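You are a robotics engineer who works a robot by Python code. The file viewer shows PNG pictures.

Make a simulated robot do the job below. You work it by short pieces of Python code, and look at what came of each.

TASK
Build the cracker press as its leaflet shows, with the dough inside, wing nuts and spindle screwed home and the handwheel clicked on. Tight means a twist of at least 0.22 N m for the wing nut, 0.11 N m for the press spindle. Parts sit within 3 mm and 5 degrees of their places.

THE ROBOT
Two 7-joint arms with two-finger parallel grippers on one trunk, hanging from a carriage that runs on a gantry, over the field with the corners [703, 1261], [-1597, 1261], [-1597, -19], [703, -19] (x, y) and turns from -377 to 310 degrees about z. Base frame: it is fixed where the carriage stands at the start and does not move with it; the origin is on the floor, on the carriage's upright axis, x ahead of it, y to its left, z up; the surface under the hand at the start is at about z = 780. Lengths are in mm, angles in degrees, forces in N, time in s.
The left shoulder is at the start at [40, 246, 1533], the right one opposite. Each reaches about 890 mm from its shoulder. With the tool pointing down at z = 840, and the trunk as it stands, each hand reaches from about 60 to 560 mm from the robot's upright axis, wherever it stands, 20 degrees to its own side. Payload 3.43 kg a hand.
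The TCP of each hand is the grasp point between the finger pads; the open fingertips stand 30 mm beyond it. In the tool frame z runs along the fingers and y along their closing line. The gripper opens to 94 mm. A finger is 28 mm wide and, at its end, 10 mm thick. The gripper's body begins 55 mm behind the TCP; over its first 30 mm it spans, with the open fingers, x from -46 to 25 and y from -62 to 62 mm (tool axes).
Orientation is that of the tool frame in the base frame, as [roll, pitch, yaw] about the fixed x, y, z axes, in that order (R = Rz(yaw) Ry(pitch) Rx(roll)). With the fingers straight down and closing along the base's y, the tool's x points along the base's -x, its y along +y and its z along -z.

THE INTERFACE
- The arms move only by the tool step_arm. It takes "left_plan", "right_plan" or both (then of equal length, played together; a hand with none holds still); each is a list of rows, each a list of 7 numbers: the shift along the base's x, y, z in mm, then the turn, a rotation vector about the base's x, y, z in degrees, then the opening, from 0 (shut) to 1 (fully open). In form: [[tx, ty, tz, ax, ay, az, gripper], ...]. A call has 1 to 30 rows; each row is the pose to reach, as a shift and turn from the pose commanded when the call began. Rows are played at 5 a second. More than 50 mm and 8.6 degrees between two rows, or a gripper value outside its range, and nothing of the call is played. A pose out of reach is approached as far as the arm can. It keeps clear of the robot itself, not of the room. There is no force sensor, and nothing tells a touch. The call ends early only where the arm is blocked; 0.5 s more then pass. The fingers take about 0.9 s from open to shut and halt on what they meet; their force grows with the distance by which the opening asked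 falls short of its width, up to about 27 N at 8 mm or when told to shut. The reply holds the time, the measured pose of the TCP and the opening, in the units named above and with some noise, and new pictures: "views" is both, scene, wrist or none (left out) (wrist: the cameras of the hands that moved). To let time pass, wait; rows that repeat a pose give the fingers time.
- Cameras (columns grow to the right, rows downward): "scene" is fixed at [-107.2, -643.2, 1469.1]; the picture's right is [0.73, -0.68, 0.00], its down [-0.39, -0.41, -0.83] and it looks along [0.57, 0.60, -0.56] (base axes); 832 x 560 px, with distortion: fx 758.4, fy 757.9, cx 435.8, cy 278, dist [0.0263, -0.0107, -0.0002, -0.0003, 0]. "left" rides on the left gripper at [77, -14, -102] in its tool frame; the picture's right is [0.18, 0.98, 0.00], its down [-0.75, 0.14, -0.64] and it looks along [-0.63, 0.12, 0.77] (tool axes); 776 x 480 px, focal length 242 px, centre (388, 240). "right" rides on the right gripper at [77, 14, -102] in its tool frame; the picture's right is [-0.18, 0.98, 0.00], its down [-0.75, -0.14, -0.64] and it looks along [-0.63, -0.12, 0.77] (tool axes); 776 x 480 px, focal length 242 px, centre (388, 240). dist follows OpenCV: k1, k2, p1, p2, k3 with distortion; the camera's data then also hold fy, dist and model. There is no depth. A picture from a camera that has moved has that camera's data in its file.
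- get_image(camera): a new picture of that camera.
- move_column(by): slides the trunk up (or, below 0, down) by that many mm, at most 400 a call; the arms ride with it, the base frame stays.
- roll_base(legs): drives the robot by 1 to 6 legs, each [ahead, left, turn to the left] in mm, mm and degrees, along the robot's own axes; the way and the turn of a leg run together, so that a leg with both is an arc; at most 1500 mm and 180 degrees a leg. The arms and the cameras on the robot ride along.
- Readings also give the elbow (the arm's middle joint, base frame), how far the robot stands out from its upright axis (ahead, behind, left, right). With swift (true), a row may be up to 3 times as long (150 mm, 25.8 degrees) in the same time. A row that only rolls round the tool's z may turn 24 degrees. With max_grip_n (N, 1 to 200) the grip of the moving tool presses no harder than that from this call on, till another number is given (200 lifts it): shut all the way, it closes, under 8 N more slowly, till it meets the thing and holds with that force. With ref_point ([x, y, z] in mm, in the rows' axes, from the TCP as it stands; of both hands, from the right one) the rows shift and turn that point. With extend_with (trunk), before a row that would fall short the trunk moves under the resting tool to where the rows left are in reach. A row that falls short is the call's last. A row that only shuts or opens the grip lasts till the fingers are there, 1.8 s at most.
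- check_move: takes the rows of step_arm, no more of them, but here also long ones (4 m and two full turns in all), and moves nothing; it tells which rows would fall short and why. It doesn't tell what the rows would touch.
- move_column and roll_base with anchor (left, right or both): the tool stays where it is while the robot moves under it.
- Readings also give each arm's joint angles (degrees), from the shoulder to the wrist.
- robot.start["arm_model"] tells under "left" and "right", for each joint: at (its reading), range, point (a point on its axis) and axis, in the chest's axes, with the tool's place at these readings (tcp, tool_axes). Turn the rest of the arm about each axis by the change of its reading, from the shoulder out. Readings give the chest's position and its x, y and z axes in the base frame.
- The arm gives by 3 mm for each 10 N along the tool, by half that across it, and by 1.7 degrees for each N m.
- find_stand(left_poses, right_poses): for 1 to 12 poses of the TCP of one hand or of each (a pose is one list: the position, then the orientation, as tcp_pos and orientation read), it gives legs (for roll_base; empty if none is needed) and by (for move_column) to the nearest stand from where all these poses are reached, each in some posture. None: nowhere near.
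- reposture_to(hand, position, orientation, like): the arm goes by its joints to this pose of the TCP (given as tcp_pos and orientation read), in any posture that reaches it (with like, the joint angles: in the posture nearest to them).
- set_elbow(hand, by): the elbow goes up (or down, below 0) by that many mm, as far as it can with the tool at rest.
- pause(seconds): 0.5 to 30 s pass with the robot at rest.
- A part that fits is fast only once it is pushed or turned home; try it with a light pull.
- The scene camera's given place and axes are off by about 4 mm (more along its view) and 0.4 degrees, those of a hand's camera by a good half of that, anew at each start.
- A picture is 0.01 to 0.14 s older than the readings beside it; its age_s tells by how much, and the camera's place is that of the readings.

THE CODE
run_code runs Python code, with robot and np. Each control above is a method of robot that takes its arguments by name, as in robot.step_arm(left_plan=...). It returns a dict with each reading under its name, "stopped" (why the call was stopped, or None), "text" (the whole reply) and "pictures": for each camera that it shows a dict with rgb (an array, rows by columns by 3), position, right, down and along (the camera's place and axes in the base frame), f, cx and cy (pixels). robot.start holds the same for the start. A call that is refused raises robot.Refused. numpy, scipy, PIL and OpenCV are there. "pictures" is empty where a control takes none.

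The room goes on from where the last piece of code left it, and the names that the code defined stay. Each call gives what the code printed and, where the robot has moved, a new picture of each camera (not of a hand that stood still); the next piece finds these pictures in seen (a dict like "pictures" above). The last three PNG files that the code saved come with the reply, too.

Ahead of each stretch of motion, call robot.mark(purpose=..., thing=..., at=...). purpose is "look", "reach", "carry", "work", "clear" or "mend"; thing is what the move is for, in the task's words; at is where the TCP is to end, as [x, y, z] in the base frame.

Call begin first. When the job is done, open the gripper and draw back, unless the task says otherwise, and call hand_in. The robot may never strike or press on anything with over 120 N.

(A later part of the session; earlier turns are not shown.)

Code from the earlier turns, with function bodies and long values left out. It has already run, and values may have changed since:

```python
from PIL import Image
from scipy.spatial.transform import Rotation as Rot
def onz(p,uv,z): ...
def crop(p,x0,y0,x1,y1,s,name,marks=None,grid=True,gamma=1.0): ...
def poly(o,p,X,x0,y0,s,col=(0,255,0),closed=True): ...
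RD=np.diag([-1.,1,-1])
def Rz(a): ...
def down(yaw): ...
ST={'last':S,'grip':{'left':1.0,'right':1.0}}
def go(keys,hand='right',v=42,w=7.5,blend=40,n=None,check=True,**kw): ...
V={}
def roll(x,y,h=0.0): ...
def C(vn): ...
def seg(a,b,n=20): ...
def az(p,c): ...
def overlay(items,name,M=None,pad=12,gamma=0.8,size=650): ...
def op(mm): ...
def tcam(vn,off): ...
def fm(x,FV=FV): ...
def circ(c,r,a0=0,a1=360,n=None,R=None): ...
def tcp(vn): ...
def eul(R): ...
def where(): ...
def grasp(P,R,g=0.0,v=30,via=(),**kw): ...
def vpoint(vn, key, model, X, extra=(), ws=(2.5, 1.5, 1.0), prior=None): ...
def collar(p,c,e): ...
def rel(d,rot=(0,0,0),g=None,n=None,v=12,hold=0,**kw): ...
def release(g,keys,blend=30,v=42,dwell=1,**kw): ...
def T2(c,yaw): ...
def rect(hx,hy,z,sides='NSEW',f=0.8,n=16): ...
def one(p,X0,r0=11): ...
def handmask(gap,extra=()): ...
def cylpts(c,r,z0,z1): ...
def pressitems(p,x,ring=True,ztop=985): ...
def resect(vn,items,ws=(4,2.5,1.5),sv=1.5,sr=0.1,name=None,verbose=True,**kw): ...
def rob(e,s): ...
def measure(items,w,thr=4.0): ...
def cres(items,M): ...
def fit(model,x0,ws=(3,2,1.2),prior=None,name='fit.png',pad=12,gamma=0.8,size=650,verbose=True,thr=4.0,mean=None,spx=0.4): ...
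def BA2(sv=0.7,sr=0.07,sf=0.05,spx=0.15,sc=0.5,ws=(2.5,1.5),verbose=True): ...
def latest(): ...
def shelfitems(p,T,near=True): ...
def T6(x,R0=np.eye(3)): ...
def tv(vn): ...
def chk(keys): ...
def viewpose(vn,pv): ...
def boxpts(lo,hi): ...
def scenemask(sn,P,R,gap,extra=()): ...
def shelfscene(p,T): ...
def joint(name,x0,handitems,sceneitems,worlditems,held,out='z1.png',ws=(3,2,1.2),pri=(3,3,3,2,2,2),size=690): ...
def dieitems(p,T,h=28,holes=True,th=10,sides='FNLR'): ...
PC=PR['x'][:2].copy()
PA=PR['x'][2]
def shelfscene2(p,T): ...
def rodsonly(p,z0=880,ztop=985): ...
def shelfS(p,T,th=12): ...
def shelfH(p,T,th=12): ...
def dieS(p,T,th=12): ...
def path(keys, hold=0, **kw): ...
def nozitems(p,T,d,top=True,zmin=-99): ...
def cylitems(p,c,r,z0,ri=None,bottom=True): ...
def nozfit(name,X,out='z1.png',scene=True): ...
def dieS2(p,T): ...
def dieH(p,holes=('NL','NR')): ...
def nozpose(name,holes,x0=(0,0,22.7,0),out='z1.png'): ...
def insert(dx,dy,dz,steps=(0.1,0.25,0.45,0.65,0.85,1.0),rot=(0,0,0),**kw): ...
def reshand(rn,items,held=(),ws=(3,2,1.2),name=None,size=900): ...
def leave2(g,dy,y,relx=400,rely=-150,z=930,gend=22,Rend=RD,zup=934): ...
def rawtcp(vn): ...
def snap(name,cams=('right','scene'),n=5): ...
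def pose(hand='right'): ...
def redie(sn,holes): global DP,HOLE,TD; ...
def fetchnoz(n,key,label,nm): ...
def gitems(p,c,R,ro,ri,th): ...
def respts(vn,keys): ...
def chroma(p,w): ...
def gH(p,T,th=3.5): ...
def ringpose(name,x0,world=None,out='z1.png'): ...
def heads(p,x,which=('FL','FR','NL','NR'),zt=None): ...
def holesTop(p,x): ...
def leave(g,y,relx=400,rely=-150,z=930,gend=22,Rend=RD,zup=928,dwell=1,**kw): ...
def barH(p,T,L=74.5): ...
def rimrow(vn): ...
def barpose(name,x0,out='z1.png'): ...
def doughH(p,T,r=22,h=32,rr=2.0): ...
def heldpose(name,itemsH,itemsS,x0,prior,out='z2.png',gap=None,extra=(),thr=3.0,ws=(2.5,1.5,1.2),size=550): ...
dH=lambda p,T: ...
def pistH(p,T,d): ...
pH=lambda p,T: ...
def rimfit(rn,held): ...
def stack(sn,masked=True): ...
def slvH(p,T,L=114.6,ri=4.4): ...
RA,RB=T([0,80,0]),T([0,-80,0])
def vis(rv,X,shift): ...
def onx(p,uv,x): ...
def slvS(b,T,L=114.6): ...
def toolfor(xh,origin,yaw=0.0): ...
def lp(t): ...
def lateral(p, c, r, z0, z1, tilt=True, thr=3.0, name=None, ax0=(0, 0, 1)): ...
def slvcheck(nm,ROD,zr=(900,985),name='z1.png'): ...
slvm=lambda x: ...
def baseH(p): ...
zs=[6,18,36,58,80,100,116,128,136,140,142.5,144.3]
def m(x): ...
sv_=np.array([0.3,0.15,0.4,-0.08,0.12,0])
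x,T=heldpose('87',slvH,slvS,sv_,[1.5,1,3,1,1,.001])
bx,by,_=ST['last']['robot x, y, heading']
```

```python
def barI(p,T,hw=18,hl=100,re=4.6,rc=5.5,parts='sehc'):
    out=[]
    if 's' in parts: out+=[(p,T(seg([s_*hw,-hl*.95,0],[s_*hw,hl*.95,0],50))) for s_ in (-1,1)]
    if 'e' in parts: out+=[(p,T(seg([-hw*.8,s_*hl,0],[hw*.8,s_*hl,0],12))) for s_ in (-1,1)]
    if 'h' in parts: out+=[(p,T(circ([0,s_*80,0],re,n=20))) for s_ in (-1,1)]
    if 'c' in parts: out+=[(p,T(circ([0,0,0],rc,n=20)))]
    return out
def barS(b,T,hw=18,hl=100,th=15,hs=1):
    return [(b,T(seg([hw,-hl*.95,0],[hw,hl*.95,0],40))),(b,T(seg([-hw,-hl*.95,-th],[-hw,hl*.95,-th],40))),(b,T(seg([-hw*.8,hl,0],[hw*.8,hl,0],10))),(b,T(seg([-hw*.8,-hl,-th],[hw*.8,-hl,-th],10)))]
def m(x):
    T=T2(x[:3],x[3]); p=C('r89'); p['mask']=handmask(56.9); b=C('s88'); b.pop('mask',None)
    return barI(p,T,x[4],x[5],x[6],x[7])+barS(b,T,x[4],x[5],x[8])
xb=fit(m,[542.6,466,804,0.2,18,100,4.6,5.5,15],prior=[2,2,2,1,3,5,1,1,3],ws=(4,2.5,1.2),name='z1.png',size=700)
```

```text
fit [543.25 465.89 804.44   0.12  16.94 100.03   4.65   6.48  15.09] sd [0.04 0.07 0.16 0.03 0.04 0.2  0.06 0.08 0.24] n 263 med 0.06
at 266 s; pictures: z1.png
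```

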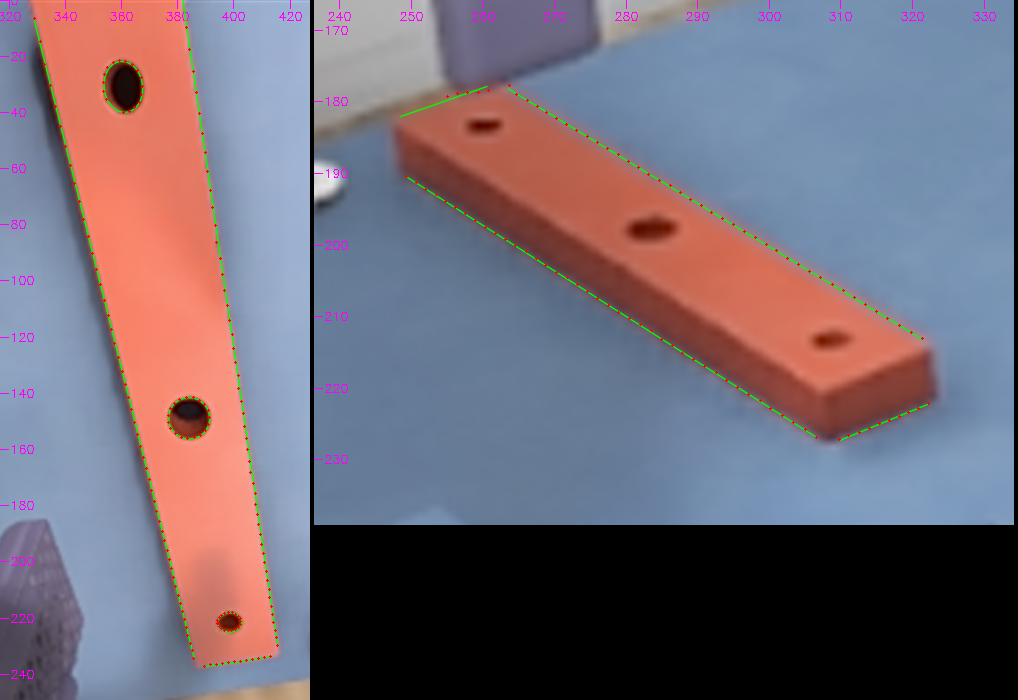

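```python
grasp(np.array([543.2,466.2,821.2]),down(90.1),via=[((543.2,466.3,850),down(90.1),op(52))],v=32,views='none')
snap('90'); gap=ST['last']['right_finger_gap']; V['r90']['mask']=handmask(gap)
def barT(x): return T6(x,RD@Rz(-90))   # bar frame -> tool frame
def barheld(nm,x0,prior,useS=True,extra=None,name='z2.png'):
    P,R=tcp('r'+nm); gap=V['r'+nm]['read']['right_finger_gap']; p=C('r'+nm); p['mask']=handmask(gap); scenemask('s'+nm,P,R,gap); b=C('s'+nm)
    def m(x):
        Th=barT(x); T=lambda X:P+Th(X)@R.T
        return barI(p,T,17,100,4.65,6.5,'shc')+(barS(b,T,17,100,15) if useS else [])
    x=fit(m,x0,prior=prior,ws=(3,2,1.2),name=name,size=600); Th=barT(x); T=lambda X:P+Th(X)@R.T
    o=T([0,0,0]); Rb=np.array([T(e)-o for e in np.eye(3)]).T
    print('bar centre',o,'rot',Rot.from_matrix(Rb).as_rotvec(degrees=True),'holes',T([0,80,-15]),T([0,-80,-15])); return x,T
xh,T=barheld('90',[0,0,16.8,0,0,0],[2,1,1.5,.5,.5,.5])
```

```text
t 268.8 stopped None tcp [543.9, 465.8, 820.8] [-179.9, 0.1, -90.0] gap 33.9 q [51.6, 7.6, -122.3, 44.8, -38.3, -5.1, 46.3] base [118.0, 603.1, -0.1] chest [122.7, 606.3, 1536.4]
TCP [543.45 466.25 820.91] rot [-0.01  0.1  90.18]
fit [ 0.62  0.15 16.48 -0.14 -0.21 -0.07] sd [0.07 0.07 0.15 0.4  0.13 0.07] n 134 med 0.11
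bar centre [543.28 465.61 804.43] rot [0.14 0.2  0.25] holes [542.88 545.64 789.62] [543.58 385.65 789.23]
at 269 s; pictures: scene, right, z2.png
```

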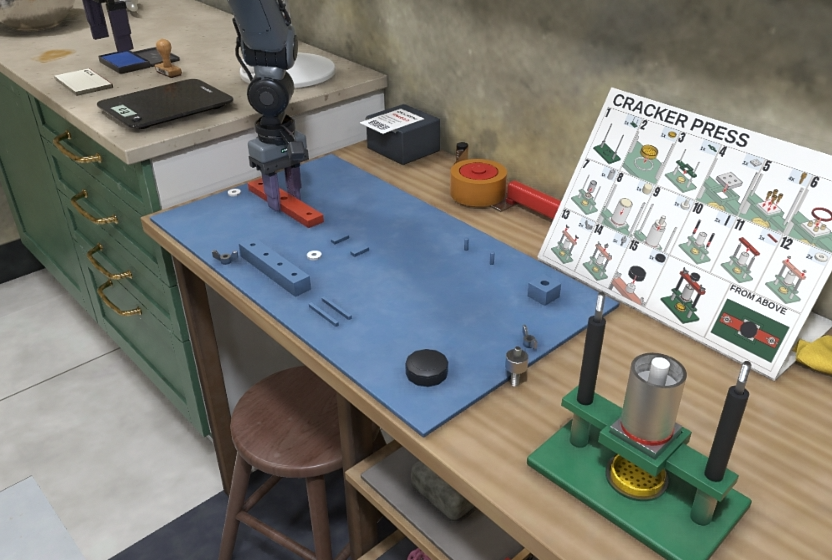

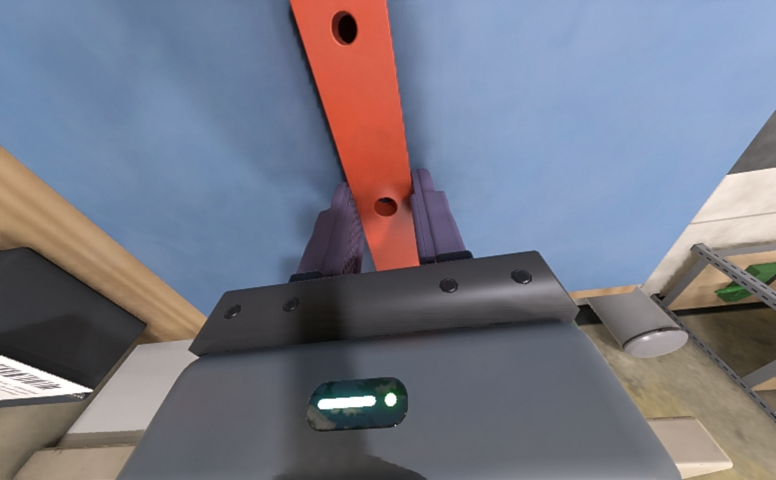

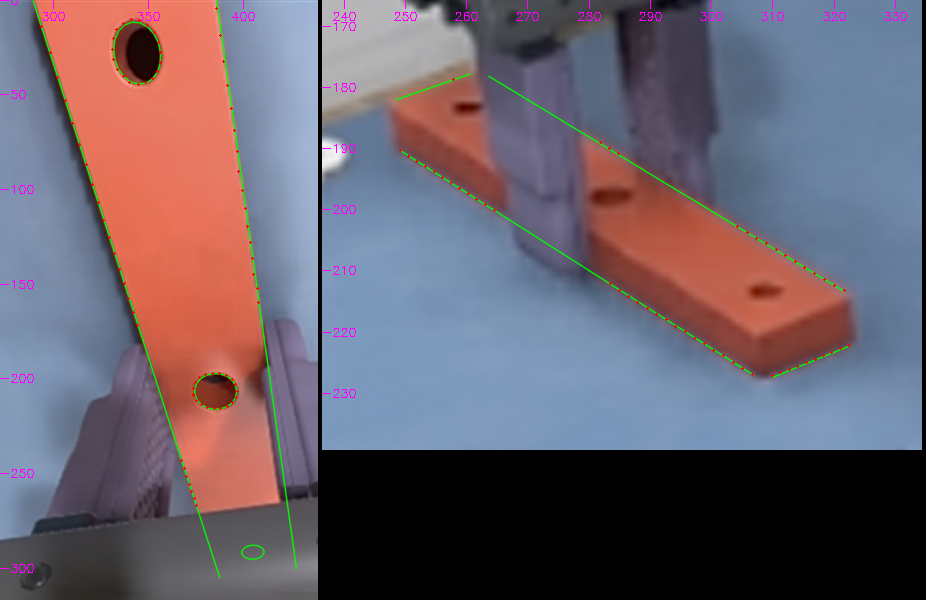

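```python
robot.mark(purpose='carry',thing='crossbar',at=[470.5,-364.6,1007.5])
P,R=pose(); bx,by,_=ST['last']['chest position']
r=go([((P[0],P[1],P[2]+60),None,None),((bx+385,by-190,1000),down(92.8),None)],blend=[35],v=28,views='none'); print(ST['chk'][:100])
snap('91'); xh2,T=barheld('91',xh,[2,1,2,.5,2,.5])
```

```text
t 271.1 stopped None tcp [508.8, 414.7, 999.1] [-180.0, 0.0, -87.3] gap 33.9 q [72.4, 34.2, -118.3, 97.2, -53.3, -18.9, 57.7] base [118.0, 603.1, -0.1] chest [122.6, 606.4, 1536.6]
every row is in reach
fit [ 0.6   0.03 16.55 -0.32 -0.11  0.03] sd [0.08 0.07 0.11 0.36 0.08 0.06] n 145 med 0.14
bar centre [508.58 415.52 982.31] rot [0.09 0.32 2.77] holes [504.64 495.45 967.44] [512.36 335.63 967.17]
at 271 s; pictures: scene, right, z2.png
```

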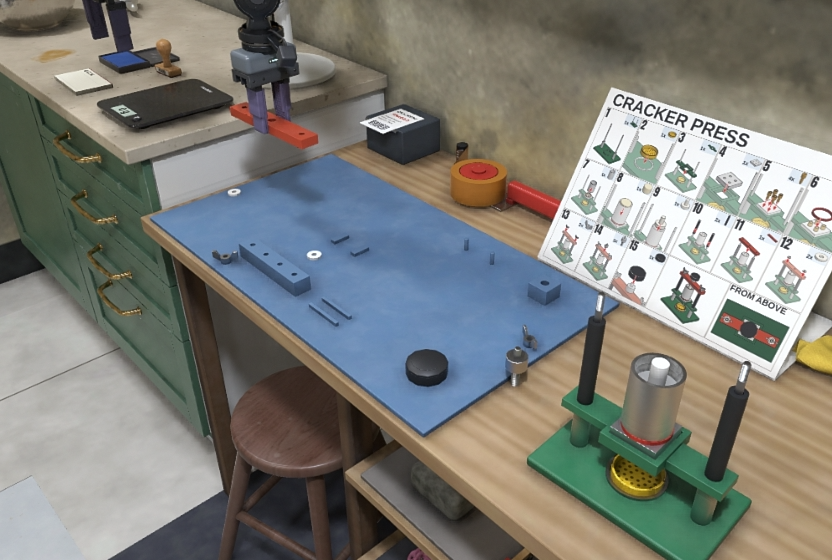

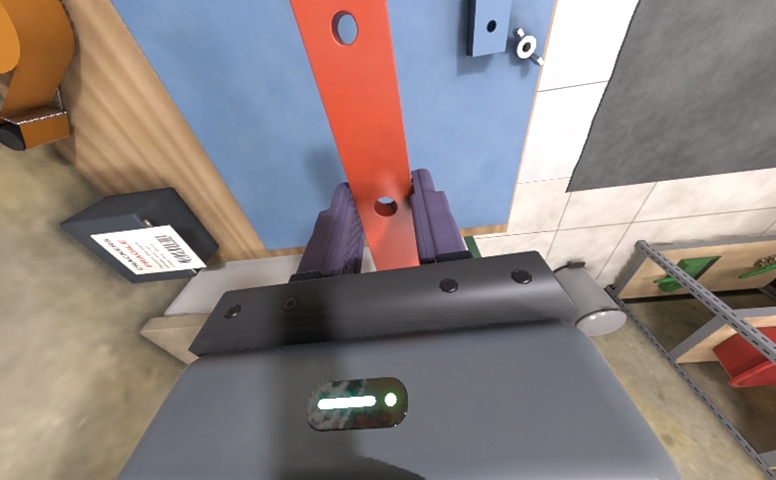

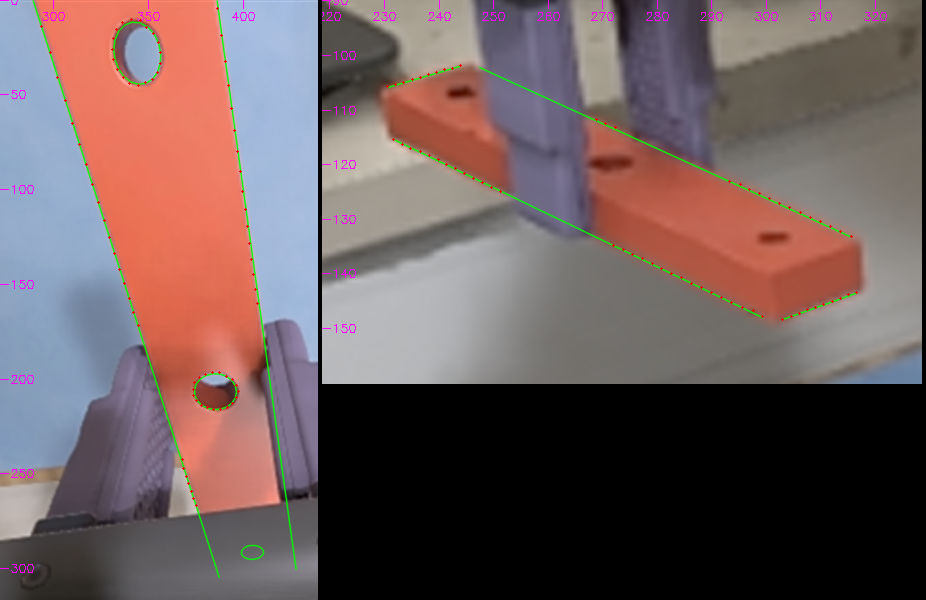

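```python
xh=np.array([0.6,0.08,16.5,-0.05,-0.14,0.0])
roll(25,0); P,R=where()
assert P[0]<425
Rb=Rot.from_rotvec(xh[3:6],degrees=True).as_matrix()@RD@Rz(-90)
Rt=Rz(PA)@Rb.T; Pt=np.array([PC[0],PC[1],1012.3+15+5.5])-Rt@xh[:3]; print(Pt,eul(Rt))
r=go([((P[0]+6,-290,1063),Rt,None),((Pt[0],Pt[1],1063),Rt,None),(Pt,Rt,None)],v=28,blend=[35,8],views='none'); print(ST['chk'][:100])
snap('92'); where()
```

```text
t 274.7 stopped None tcp [422.4, -173.4, 998.9] [-179.9, 0.0, -86.5] gap 33.9 q [72.4, 34.2, -118.3, 97.2, -53.2, -18.9, 57.7] base [35.2, 19.4, 0.4] chest [34.1, 13.5, 1536.3]
TCP [ 421.42 -172.52  999.08] rot [ 0.05 -0.09 93.51]
[ 470.57 -363.94 1049.3 ] [-0.15  0.07 92.8 ]
t 277.2 stopped None tcp [470.4, -366.1, 1049.5] [-179.6, -0.2, -87.4] gap 33.9 q [83.1, 56.1, -122.0, 93.7, -52.3, -6.5, 34.7] base [35.1, 19.1, 0.4] chest [34.5, 12.9, 1533.6]
every row is in reach
TCP [ 469.87 -364.8  1049.3 ] rot [-0.35 -0.22 92.62]
at 277 s; pictures: scene, right, left
```

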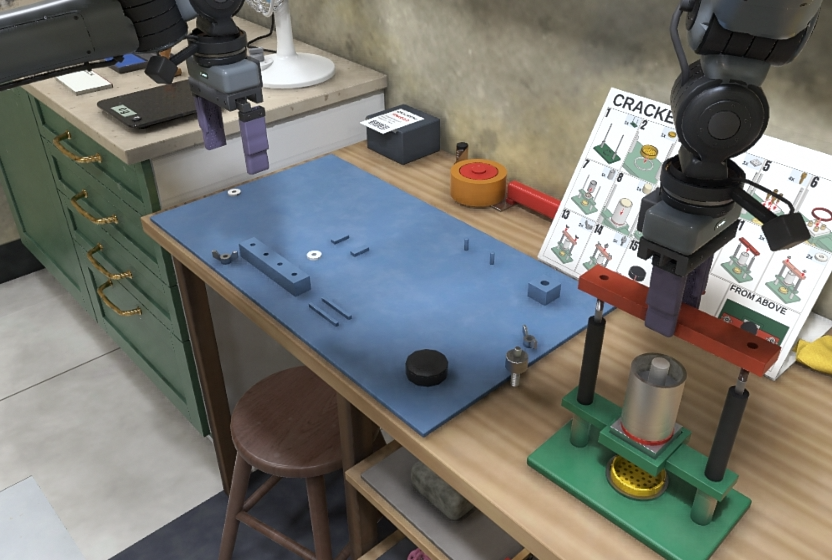

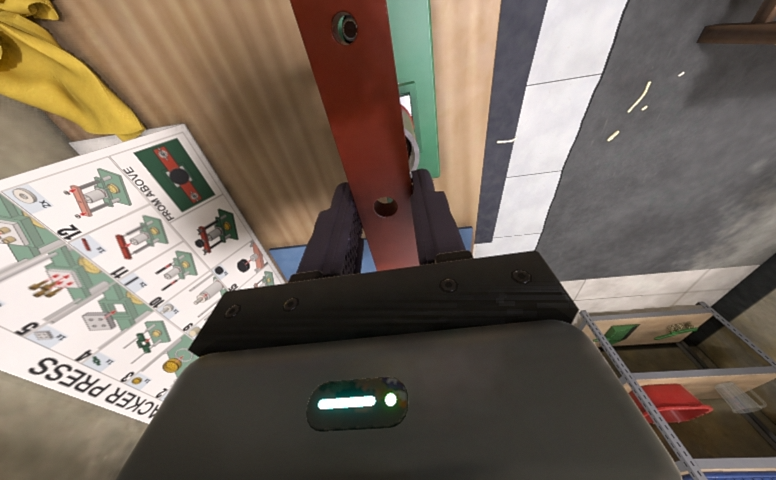

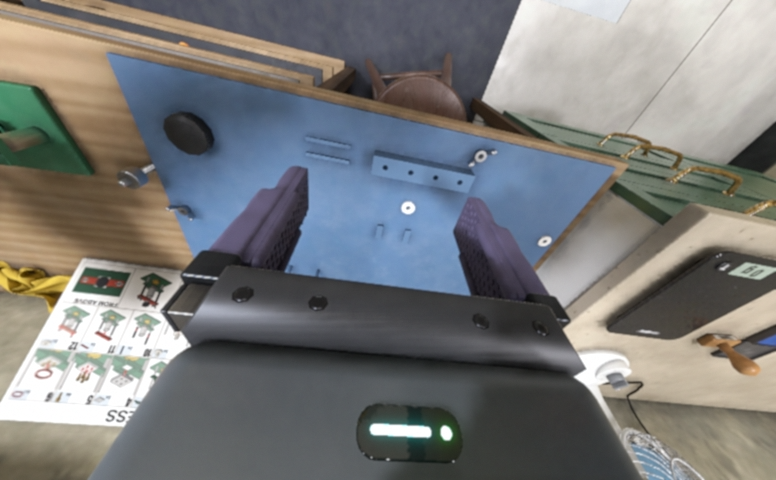

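```python
def barlook(nm):
    P,R=tcp('r'+nm); p=C('r'+nm); Th=barT(xh); T=lambda X:P+Th(X)@R.T
    print('model: hole A-rod',T([0,80,-15])-[*RA[:2],1012.3],'hole B-rod',T([0,-80,-15])-[*RB[:2],1012.3])
    o=crop(p,322,4,372,54,16,None,gamma=0.55); o2=o.copy()
    for X,col in ((T(circ([0,-80,0],4.65)),(0,255,0)),(T(circ([0,-80,-15],4.65)),(0,255,255)),(circ([RB[0],RB[1],1011],4),(255,255,0)),(circ([RB[0],RB[1],1012.3],2.8),(255,0,255))): poly(o2,p,X,322,4,16,col,False)
    Image.fromarray(np.hstack([o,o2])).save('a.png')
    scenemask('s'+nm,P,R,34); b=C('s'+nm)
    def m(x):
        T=T6(np.r_[x[:3],x[3],0,x[4]]); return barS(b,T,17,100,15)+barI(b,T,17,100,4.65,6.5,'h')+[(b,T(seg([-17,-95,0],[-17,95,0],40))),(b,T(seg([-14,-100,0],[14,-100,0],10)))]
    o_=T([0,0,0]); x=fit(m,[*o_,0,PA],prior=[1,1,.5,.3,.3],ws=(2.5,1.5,1.2),name='z1.png',size=900); T_=T6(np.r_[x[:3],x[3],0,x[4]])
    print('scene: hole A-rod',T_([0,80,-15])-[*RA[:2],1012.3],'hole B-rod',T_([0,-80,-15])-[*RB[:2],1012.3])
barlook('92')
```

```text
model: hole A-rod [-0.29 -0.81  5.57] hole B-rod [-0.78 -0.84  5.43]
fit [ 470.34 -364.52 1032.6    -0.33    2.6 ] sd [0.46 0.2  0.35 0.1  0.14] n 159 med 0.16
scene: hole A-rod [ 0.08 -0.02  4.83] hole B-rod [-0.48 -0.04  5.76]
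at 277 s; pictures: a.png, z1.png
```

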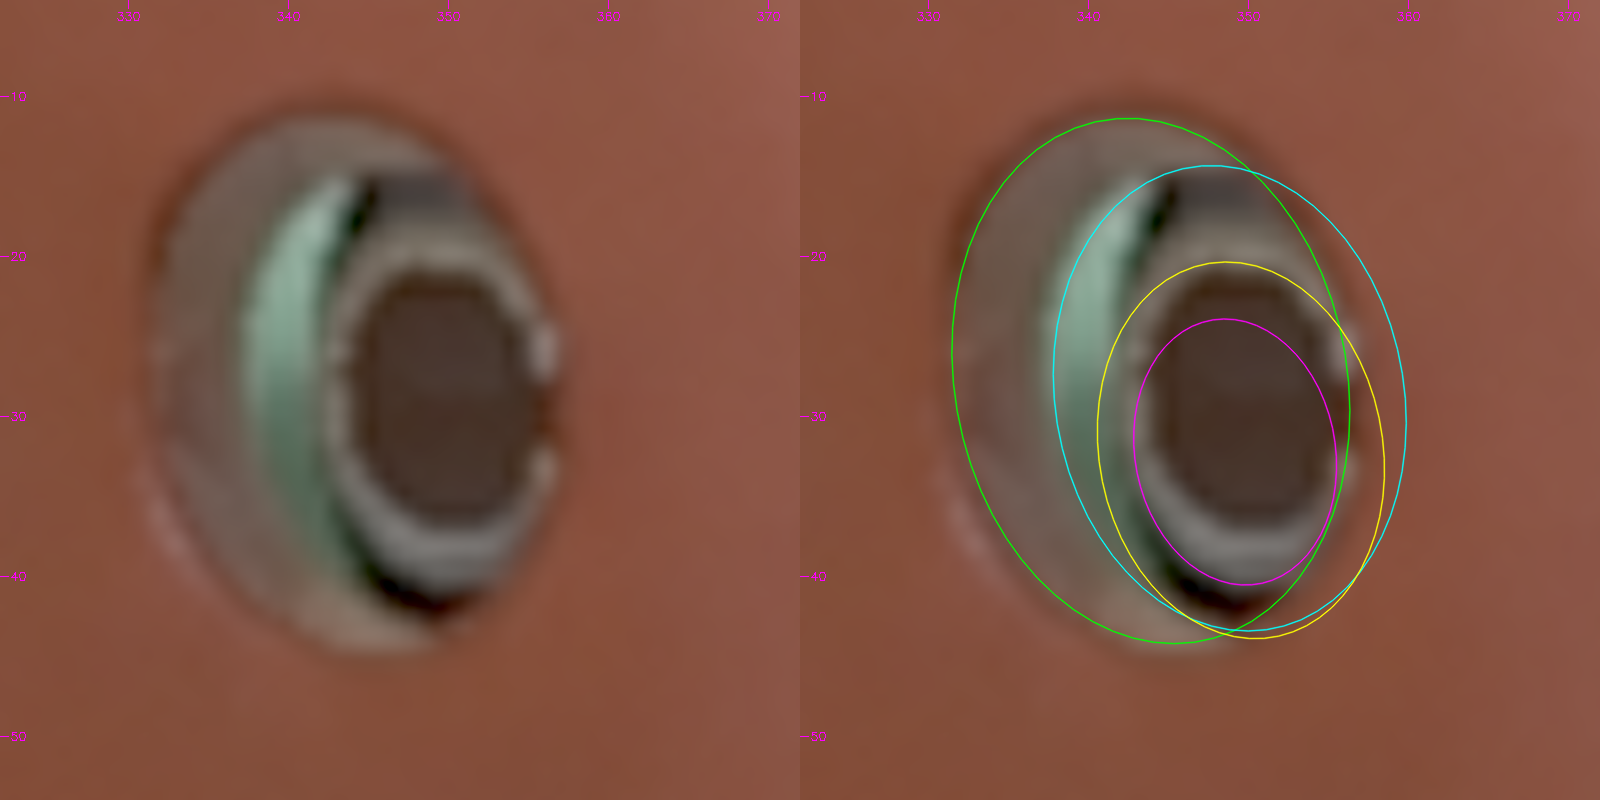

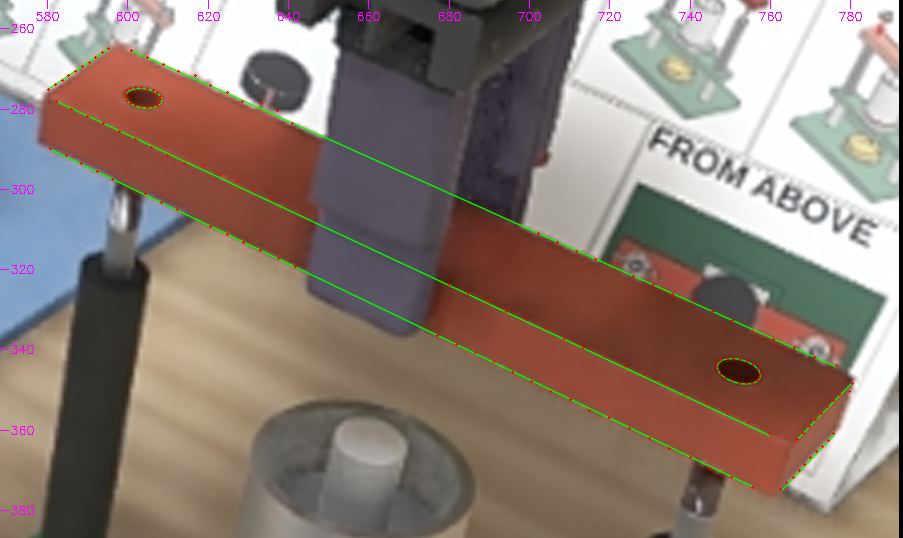

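```python
insert(0.15,-0.2,-12.5,steps=(0.2,0.4,0.55,0.75,1.0),rot=(0.1,0.1,0.12))
snap('93'); where(); barlook('93')
```

```text
t 278.5 stopped None tcp [470.6, -365.0, 1036.0] [179.9, 0.2, -86.9] gap 33.9 q [81.3, 55.0, -122.1, 91.6, -50.8, -5.8, 33.5] base [35.2, 19.1, 0.4] chest [34.5, 13.0, 1533.7]
TCP [ 470.51 -364.25 1035.9 ] rot [ 0.16 -0.16 93.19]
TCP [ 470.51 -364.25 1035.9 ] rot [ 0.16 -0.16 93.19]
model: hole A-rod [-0.65 -0.16 -7.43] hole B-rod [ 0.46 -0.1  -8.38]
fit [ 470.61 -363.94 1019.41   -0.01    2.96] sd [0.45 0.2  0.35 0.11 0.15] n 160 med 0.17
scene: hole A-rod [-0.16  0.63 -7.9 ] hole B-rod [ 0.3   0.65 -7.87]
at 279 s; pictures: scene, right, a.png, z1.png
```

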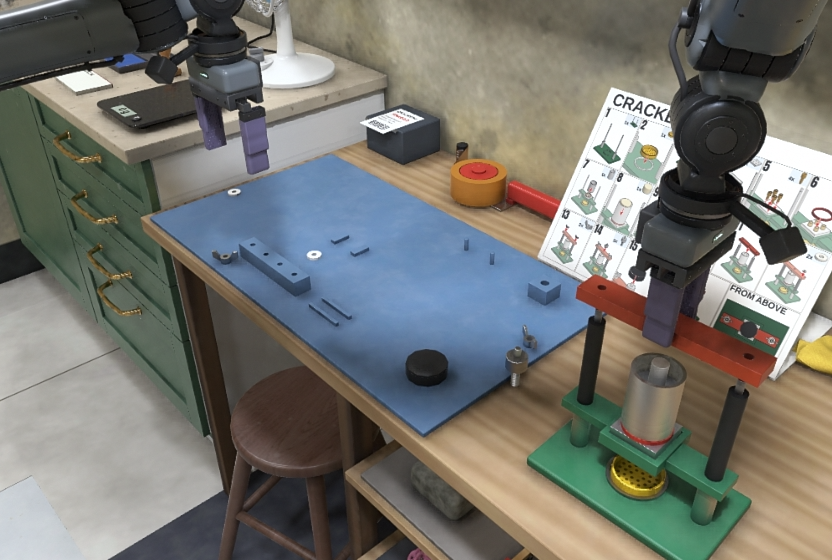

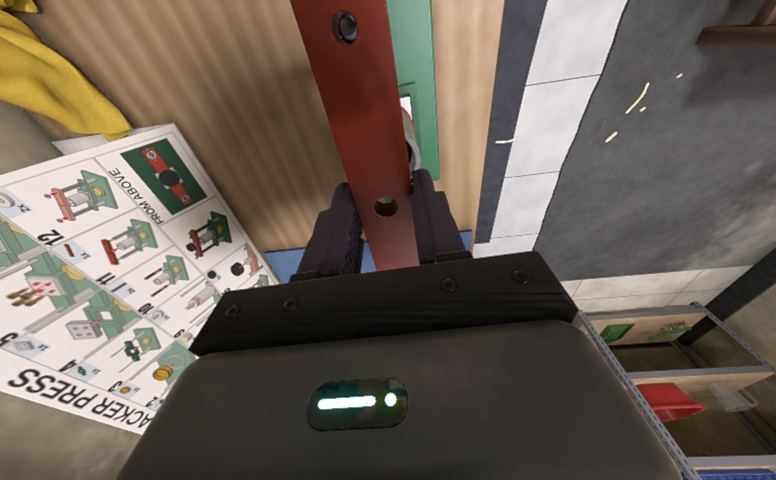

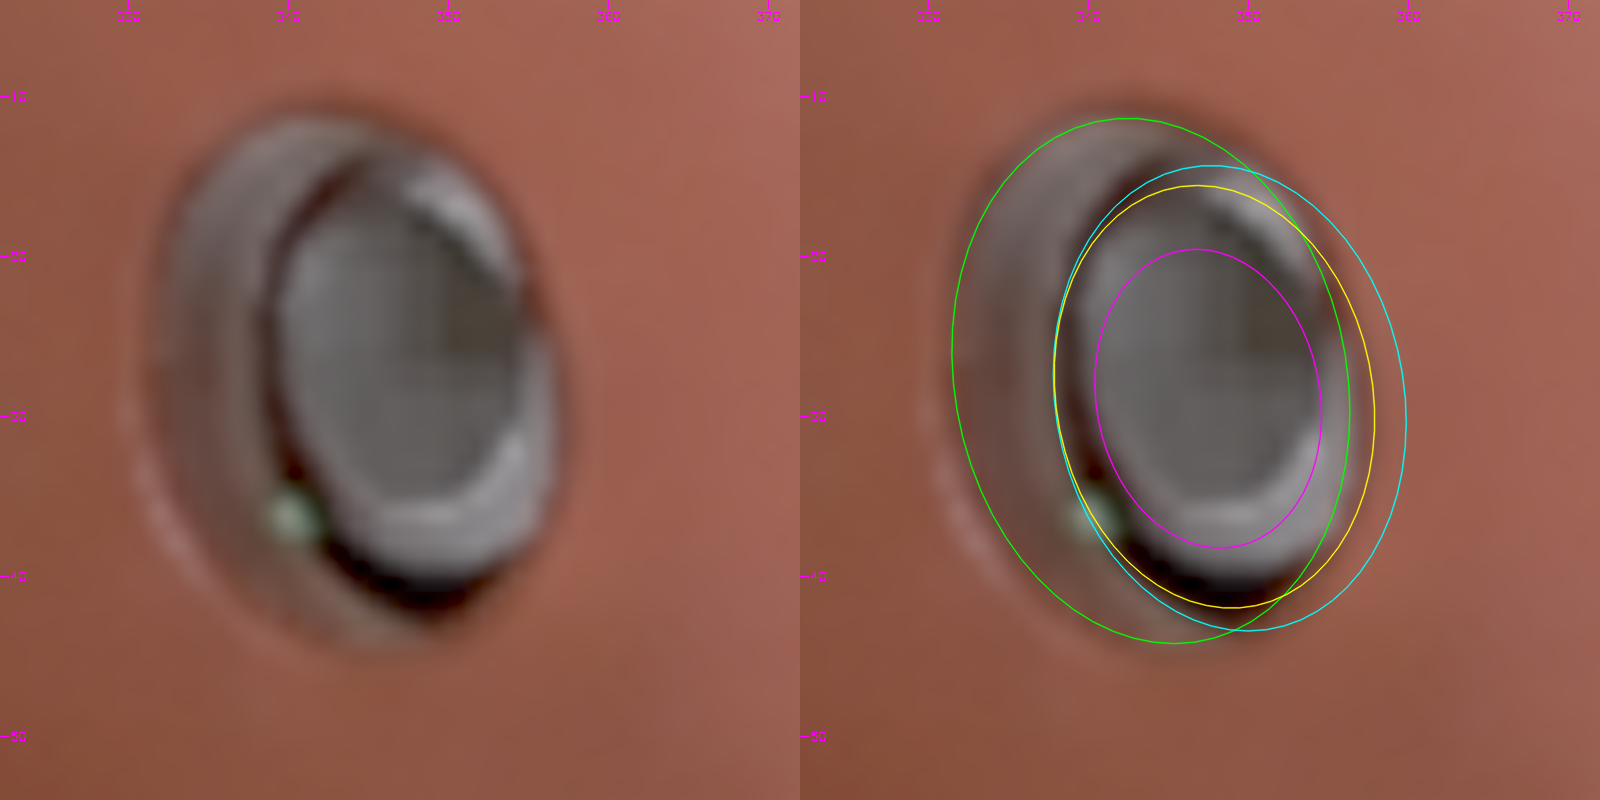

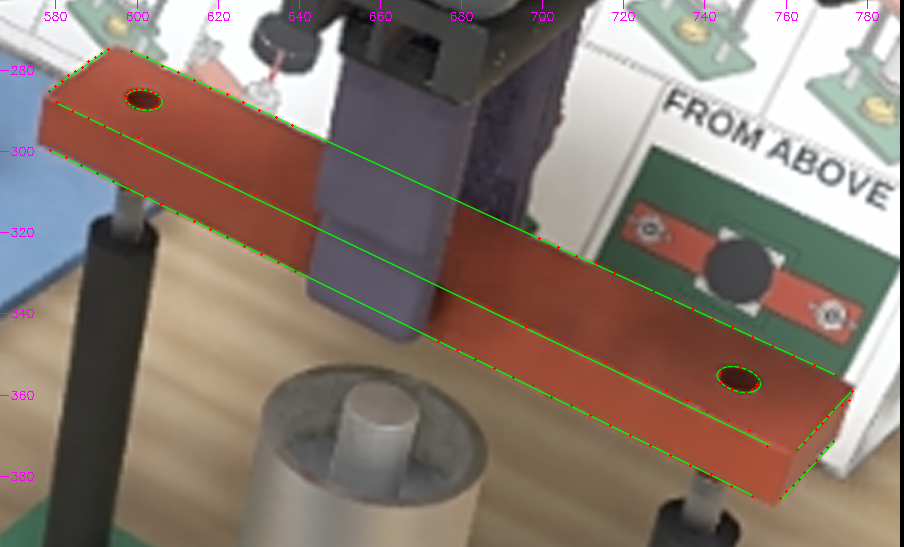

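```python
insert(0,-0.55,-29.7,steps=(0.12,0.35,0.6,0.8,0.93,1.0),rot=(-0.05,0,-0.12))
snap('94'); where(); barlook('94')
```

```text
t 280.0 stopped None tcp [471.2, -366.6, 1014.6] [179.9, 0.0, -87.2] gap 33.9 q [78.2, 53.1, -121.9, 88.1, -48.5, -5.7, 32.7] base [35.1, 19.1, 0.4] chest [35.1, 13.0, 1533.5]
TCP [ 471.04 -365.22 1014.2 ] rot [ 0.02  0.15 92.94]
TCP [ 471.04 -365.22 1014.2 ] rot [ 0.02  0.15 92.94]
model: hole A-rod [  0.18  -1.27 -29.51] hole B-rod [  0.58  -1.25 -29.69]
fit [ 471.18 -366.86  997.63   -0.13    2.81] sd [0.5  0.22 0.4  0.15 0.2 ] n 55 med 0.24
scene: hole A-rod [  0.62  -2.31 -29.86] hole B-rod [  0.65  -2.31 -29.49]
at 280 s; pictures: scene, right, a.png, z1.png
```

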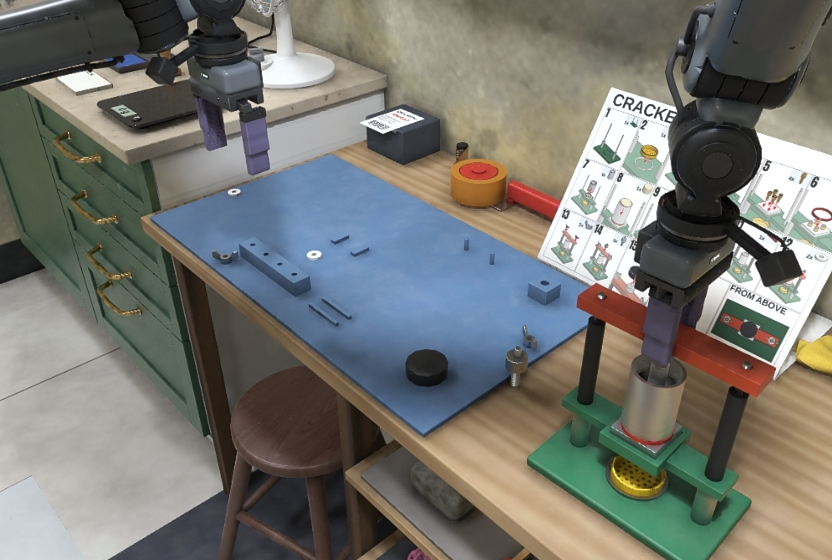

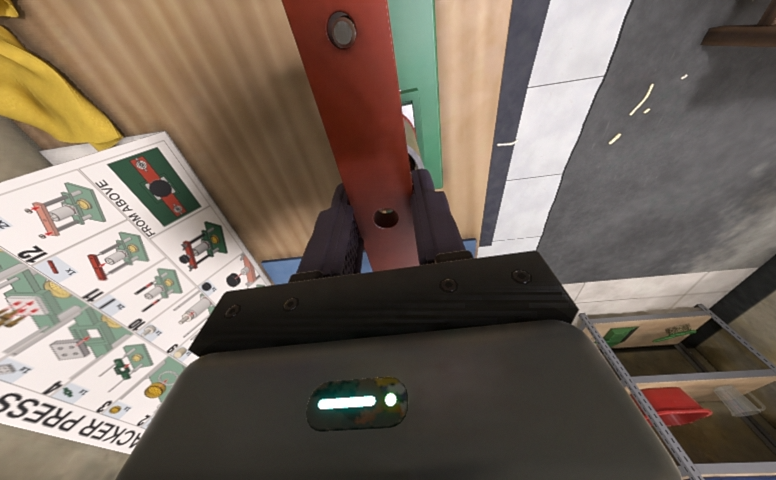

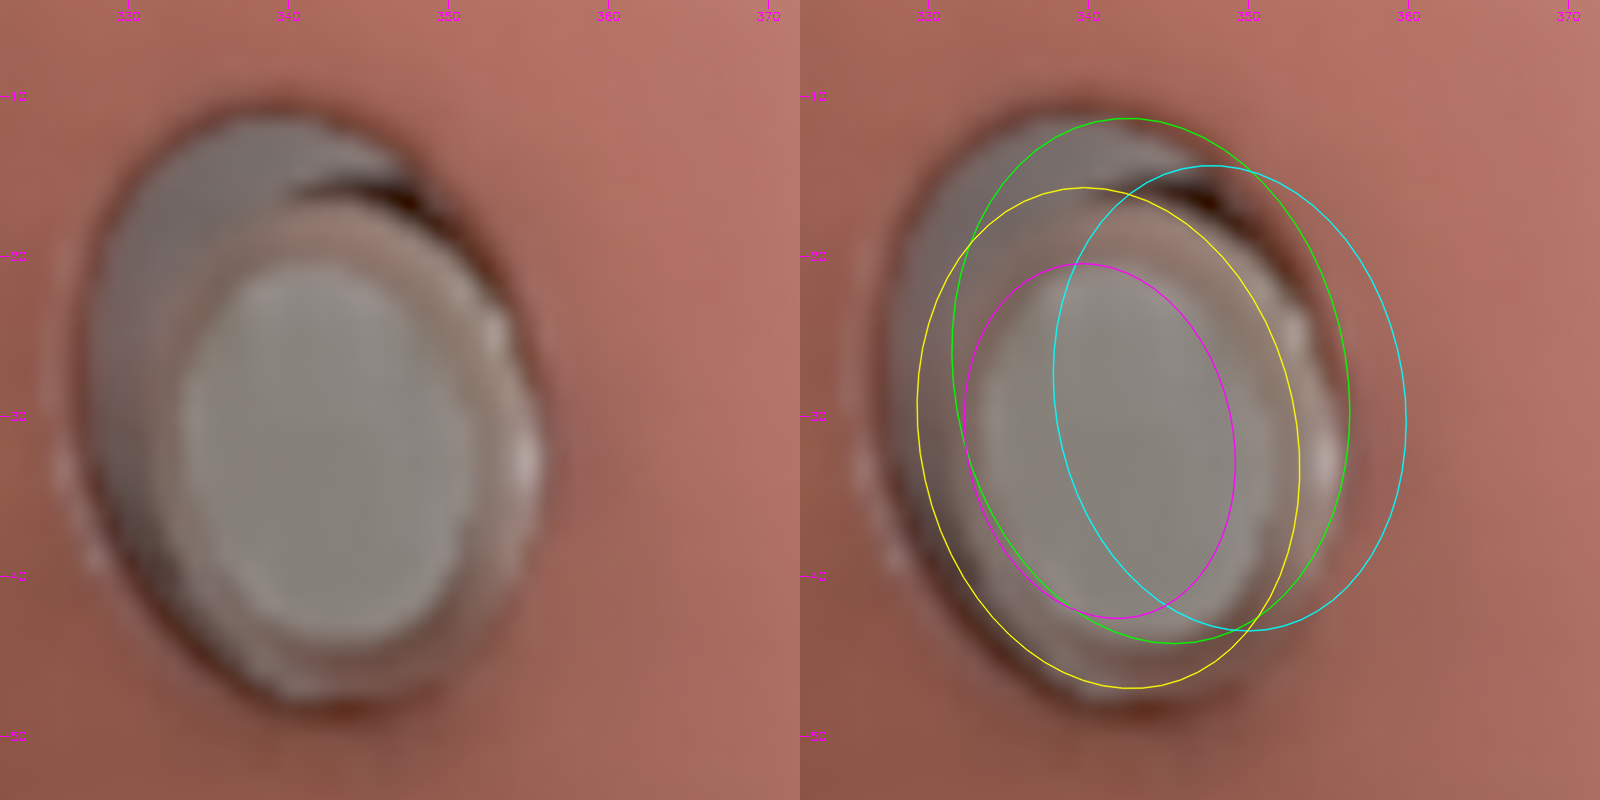

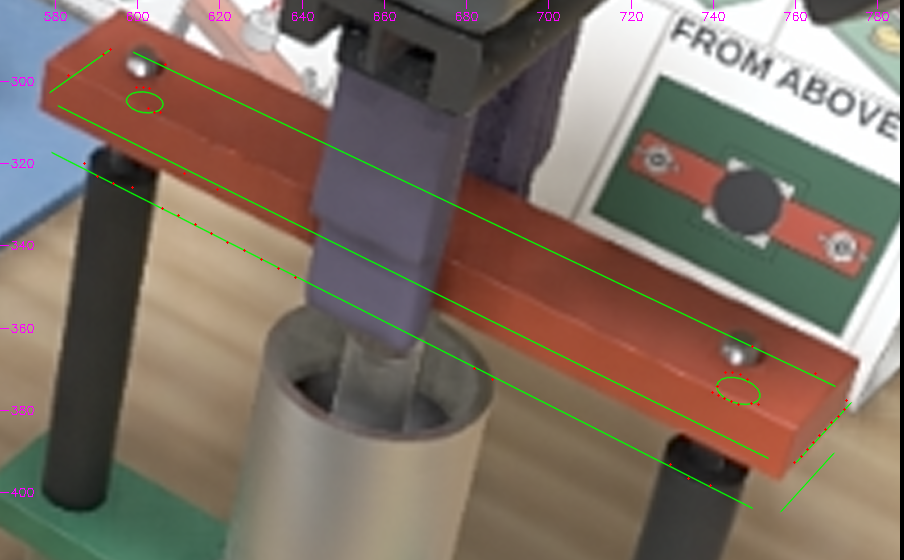

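```python
xh3,T=barheld('94',[0.6,0.08,6.5,0,0,0],[2,1,3,1,2,.5],name='z2.png')
print('A',T([0,80,-15])-[*RA[:2],0],'B',T([0,-80,-15])-[*RB[:2],0])
p=C('r94'); p.pop('mask',None)
def tipB(p,x0): return fit(lambda x:[(p,circ([x[0],x[1],1012.3],x[2],n=30))],x0,prior=[2,2,.3],ws=(3,2,1.2),name='z1.png',thr=2,size=400)
c=onz(p,(342.6,32.2),1012.3); xt=tipB(p,[c[0],c[1],2.9]); print('hole B - tip',T([0,-80,-15])[:2]-xt[:2])
crop(V['s88'],585,285,615,330,16,'a.png',gamma=0.8);
```

```text
fit [ 0.33  0.2   5.69 -0.41 -0.15  0.09] sd [0.05 0.08 0.1  0.33 0.09 0.07] n 150 med 0.18
bar centre [ 470.85 -365.57 1008.51] rot [0.06 0.52 2.85] holes [ 466.74 -285.66  993.61] [ 474.69 -445.46  993.41]
A [  0.1   -0.98 993.61] B [  0.25  -0.98 993.41]
fit [ 473.95 -444.2     2.98] sd [0.04 0.03 0.02] n 29 med 0.12
hole B - tip [ 0.75 -1.26]
at 280 s; pictures: z2.png, z1.png, a.png
```

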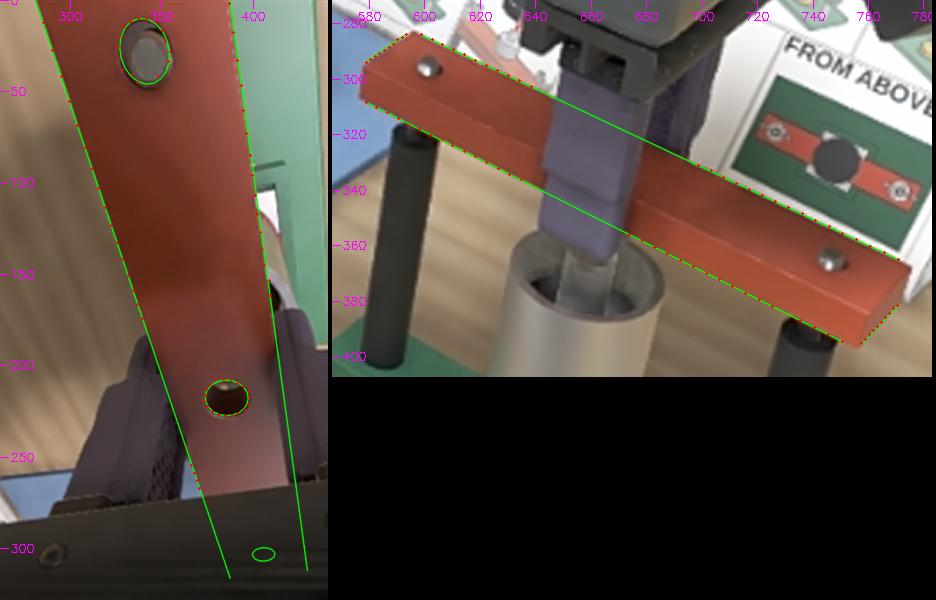

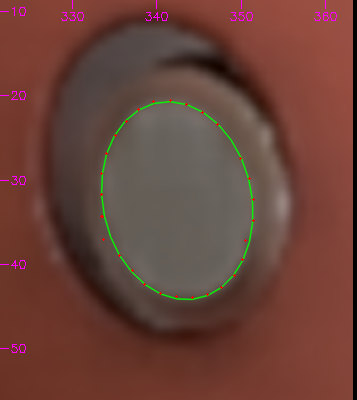

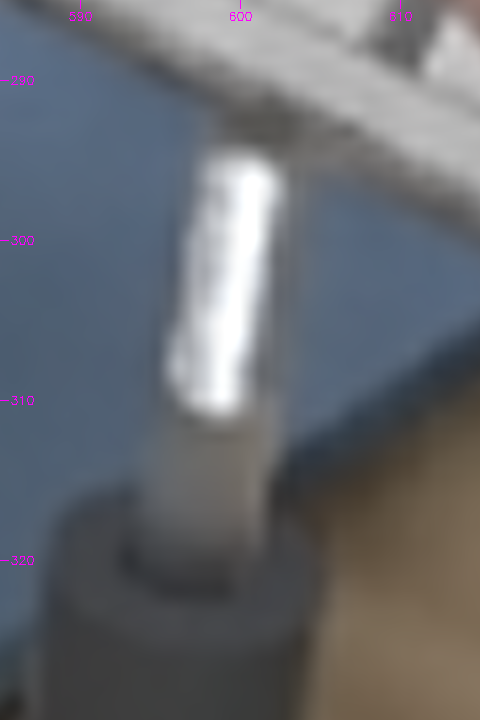

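```python
robot.mark(purpose='mend',thing='crossbar, caught on the rods\' shoulders',at=[470.5,-364.6,997])
path([[-0.2,0,5,0,0,0],[-0.5,0,8.5,0,0,0],[-0.5,0,9.5,0,0,0]])
snap('95'); where()
def holeB(nm,x0):
    x,T=barheld(nm,x0,[2,1,3,.4,2,.5],name='z2.png'); p=C('r'+nm); p.pop('mask',None); H=T([0,-80,0])
    h=fit(lambda x:[(p,circ([x[0],x[1],H[2]],x[2],n=36))],[H[0],H[1],4.65],prior=[1,1,.3],ws=(2,1.5,1.2),name=None,thr=2)
    best=None
    for d in ([0,0],[.6,.6],[-.6,.6],[.6,-.6],[-.6,-.6]):
        m=lambda x:[(p,circ([x[0],x[1],1012.3],3.0,n=36))]
        t_=fit(m,[RB[0]+d[0],RB[1]+d[1]],prior=[2,2],ws=(2.5,1.5,1.2),name=None,thr=2,verbose=False); M=measure(m(t_),1.2,2); e=cres(m(t_),M); sc=(np.abs(e)<0.35).sum()
        if best is None or sc>best[0]: best=(sc,t_)
    t_=best[1]; overlay([(p,circ([h[0],h[1],H[2]],h[2],n=36)),(p,circ([t_[0],t_[1],1012.3],3.0,n=36))],'z1.png',None,6,.6,500)
    Tp=T2([*PC,0],PA)
    def mb(x):
        Tq=T2([*PC,0],x[1]); return [(p,Tq(seg([x[0],-95,ZB],[x[0],95,ZB],60)))]
    print('tip',t_,best[0],'hole-tip (rim)',h[:2]-t_,'(outline)',H[:2]-t_); return x,T,p
xh3,T,p=holeB('95',xh3)
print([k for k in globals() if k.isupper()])
```

```text
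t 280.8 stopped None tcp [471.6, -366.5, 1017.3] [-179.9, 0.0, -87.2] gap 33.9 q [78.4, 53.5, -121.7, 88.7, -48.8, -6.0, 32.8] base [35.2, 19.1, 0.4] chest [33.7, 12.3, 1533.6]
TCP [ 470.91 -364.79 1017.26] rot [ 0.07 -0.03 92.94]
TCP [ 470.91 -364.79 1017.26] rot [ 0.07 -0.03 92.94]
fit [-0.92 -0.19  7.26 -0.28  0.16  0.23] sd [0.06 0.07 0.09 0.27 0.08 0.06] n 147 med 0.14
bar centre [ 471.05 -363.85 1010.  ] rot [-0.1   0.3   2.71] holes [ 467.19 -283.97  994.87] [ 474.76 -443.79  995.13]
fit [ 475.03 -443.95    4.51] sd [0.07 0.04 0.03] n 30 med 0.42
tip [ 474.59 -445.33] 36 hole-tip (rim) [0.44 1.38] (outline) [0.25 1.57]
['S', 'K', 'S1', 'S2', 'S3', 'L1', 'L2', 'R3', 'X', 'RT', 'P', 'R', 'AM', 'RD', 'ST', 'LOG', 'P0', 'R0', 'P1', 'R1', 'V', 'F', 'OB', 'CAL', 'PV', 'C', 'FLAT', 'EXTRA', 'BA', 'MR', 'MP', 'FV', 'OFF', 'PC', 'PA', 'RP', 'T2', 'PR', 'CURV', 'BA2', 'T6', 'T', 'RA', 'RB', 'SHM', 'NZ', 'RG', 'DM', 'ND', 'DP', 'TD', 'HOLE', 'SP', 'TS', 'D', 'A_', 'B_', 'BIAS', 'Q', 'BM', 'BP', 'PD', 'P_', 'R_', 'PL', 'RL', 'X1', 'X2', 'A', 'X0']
at 281 s; pictures: scene, z2.png, z1.png
```

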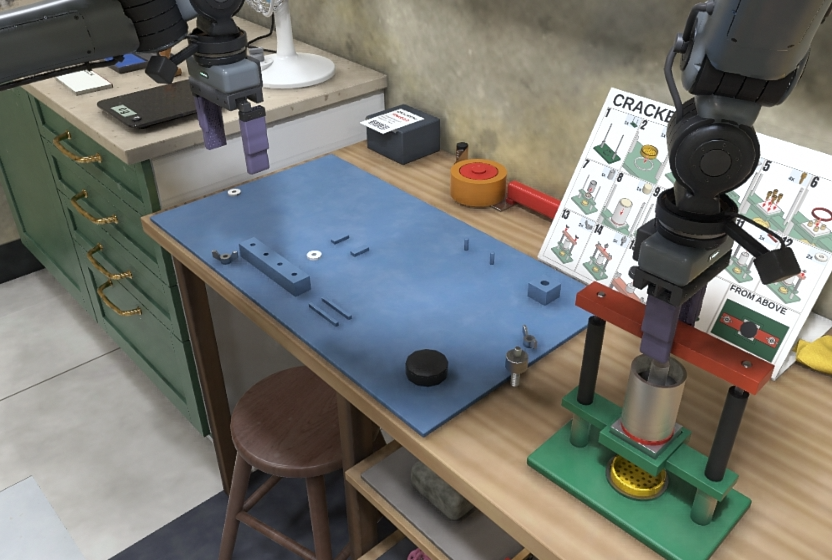

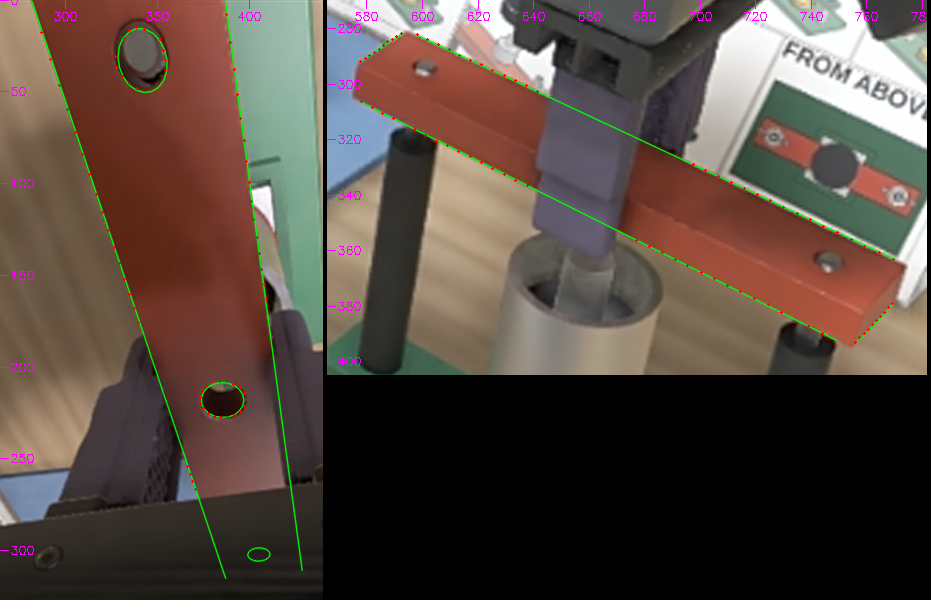

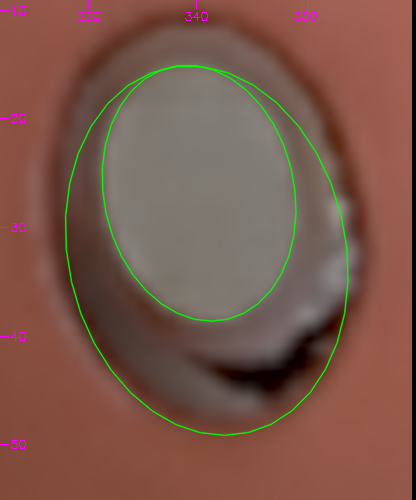

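```python
def barheld2(nm,x0,arc,name='z2.png'):
    P,R=tcp('r'+nm); gap=V['r'+nm]['read']['right_finger_gap']; p=C('r'+nm); p['mask']=handmask(gap); scenemask('s'+nm,P,R,gap); b=C('s'+nm)
    def m(x):
        Th=barT(x); T=lambda X:P+Th(X)@R.T
        return barI(p,T,17,100,4.65,6.5,'sc')+[(p,T(circ([0,-80,0],4.65,*arc,n=16)))]
    x=fit(m,x0,prior=[2,.3,2,.3,.3,.3],ws=(3,2,1.2),name=name,size=800); Th=barT(x); T=lambda X:P+Th(X)@R.T
    o=T([0,0,0]); Rb=np.array([T(e)-o for e in np.eye(3)]).T
    print('bar centre',o,'rot',Rot.from_matrix(Rb).as_rotvec(degrees=True),'holeB',T([0,-80,-15])); 
    def mb(y):
        Tq=T2([*PC,0],y[1]); return [(p,Tq(seg([y[0],-70,800],[y[0],90,800],60)))]
    c=onz(p,(436,90),800); y0=(Rz(-PA)@(c-np.array([*PC,0])))[0]
    y=fit(mb,[y0,PA],prior=[5,1],ws=(4,2,1.2),name='z1.png',size=500)
    return x,T
x94,T=barheld2('94',[0.33,0.1,5.8,-0.1,-0.15,0],(-130,60),name='a.png')
x95,T=barheld2('95',[0.33,0.1,5.8,-0.1,-0.15,0],(0,150))
```

```text
fit [ 0.38  0.26  5.66 -0.27 -0.6   0.01] sd [0.05 0.08 0.19 0.29 0.21 0.07] n 68 med 0.21
bar centre [ 470.79 -365.63 1008.54] rot [0.51 0.39 2.93] holeB [ 474.78 -445.39  992.81]
fit [-63.76   2.86] sd [0.07 0.09] n 60 med 0.15
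fit [-0.08  0.09  6.18 -0.21 -0.41  0.05] sd [0.08 0.07 0.19 0.29 0.2  0.07] n 69 med 0.21
bar centre [ 470.81 -364.7  1011.08] rot [0.47 0.24 2.89] holeB [ 474.78 -444.48  995.41]
fit [-63.64   2.89] sd [0.07 0.09] n 60 med 0.16
at 281 s; pictures: a.png, z2.png, z1.png
```

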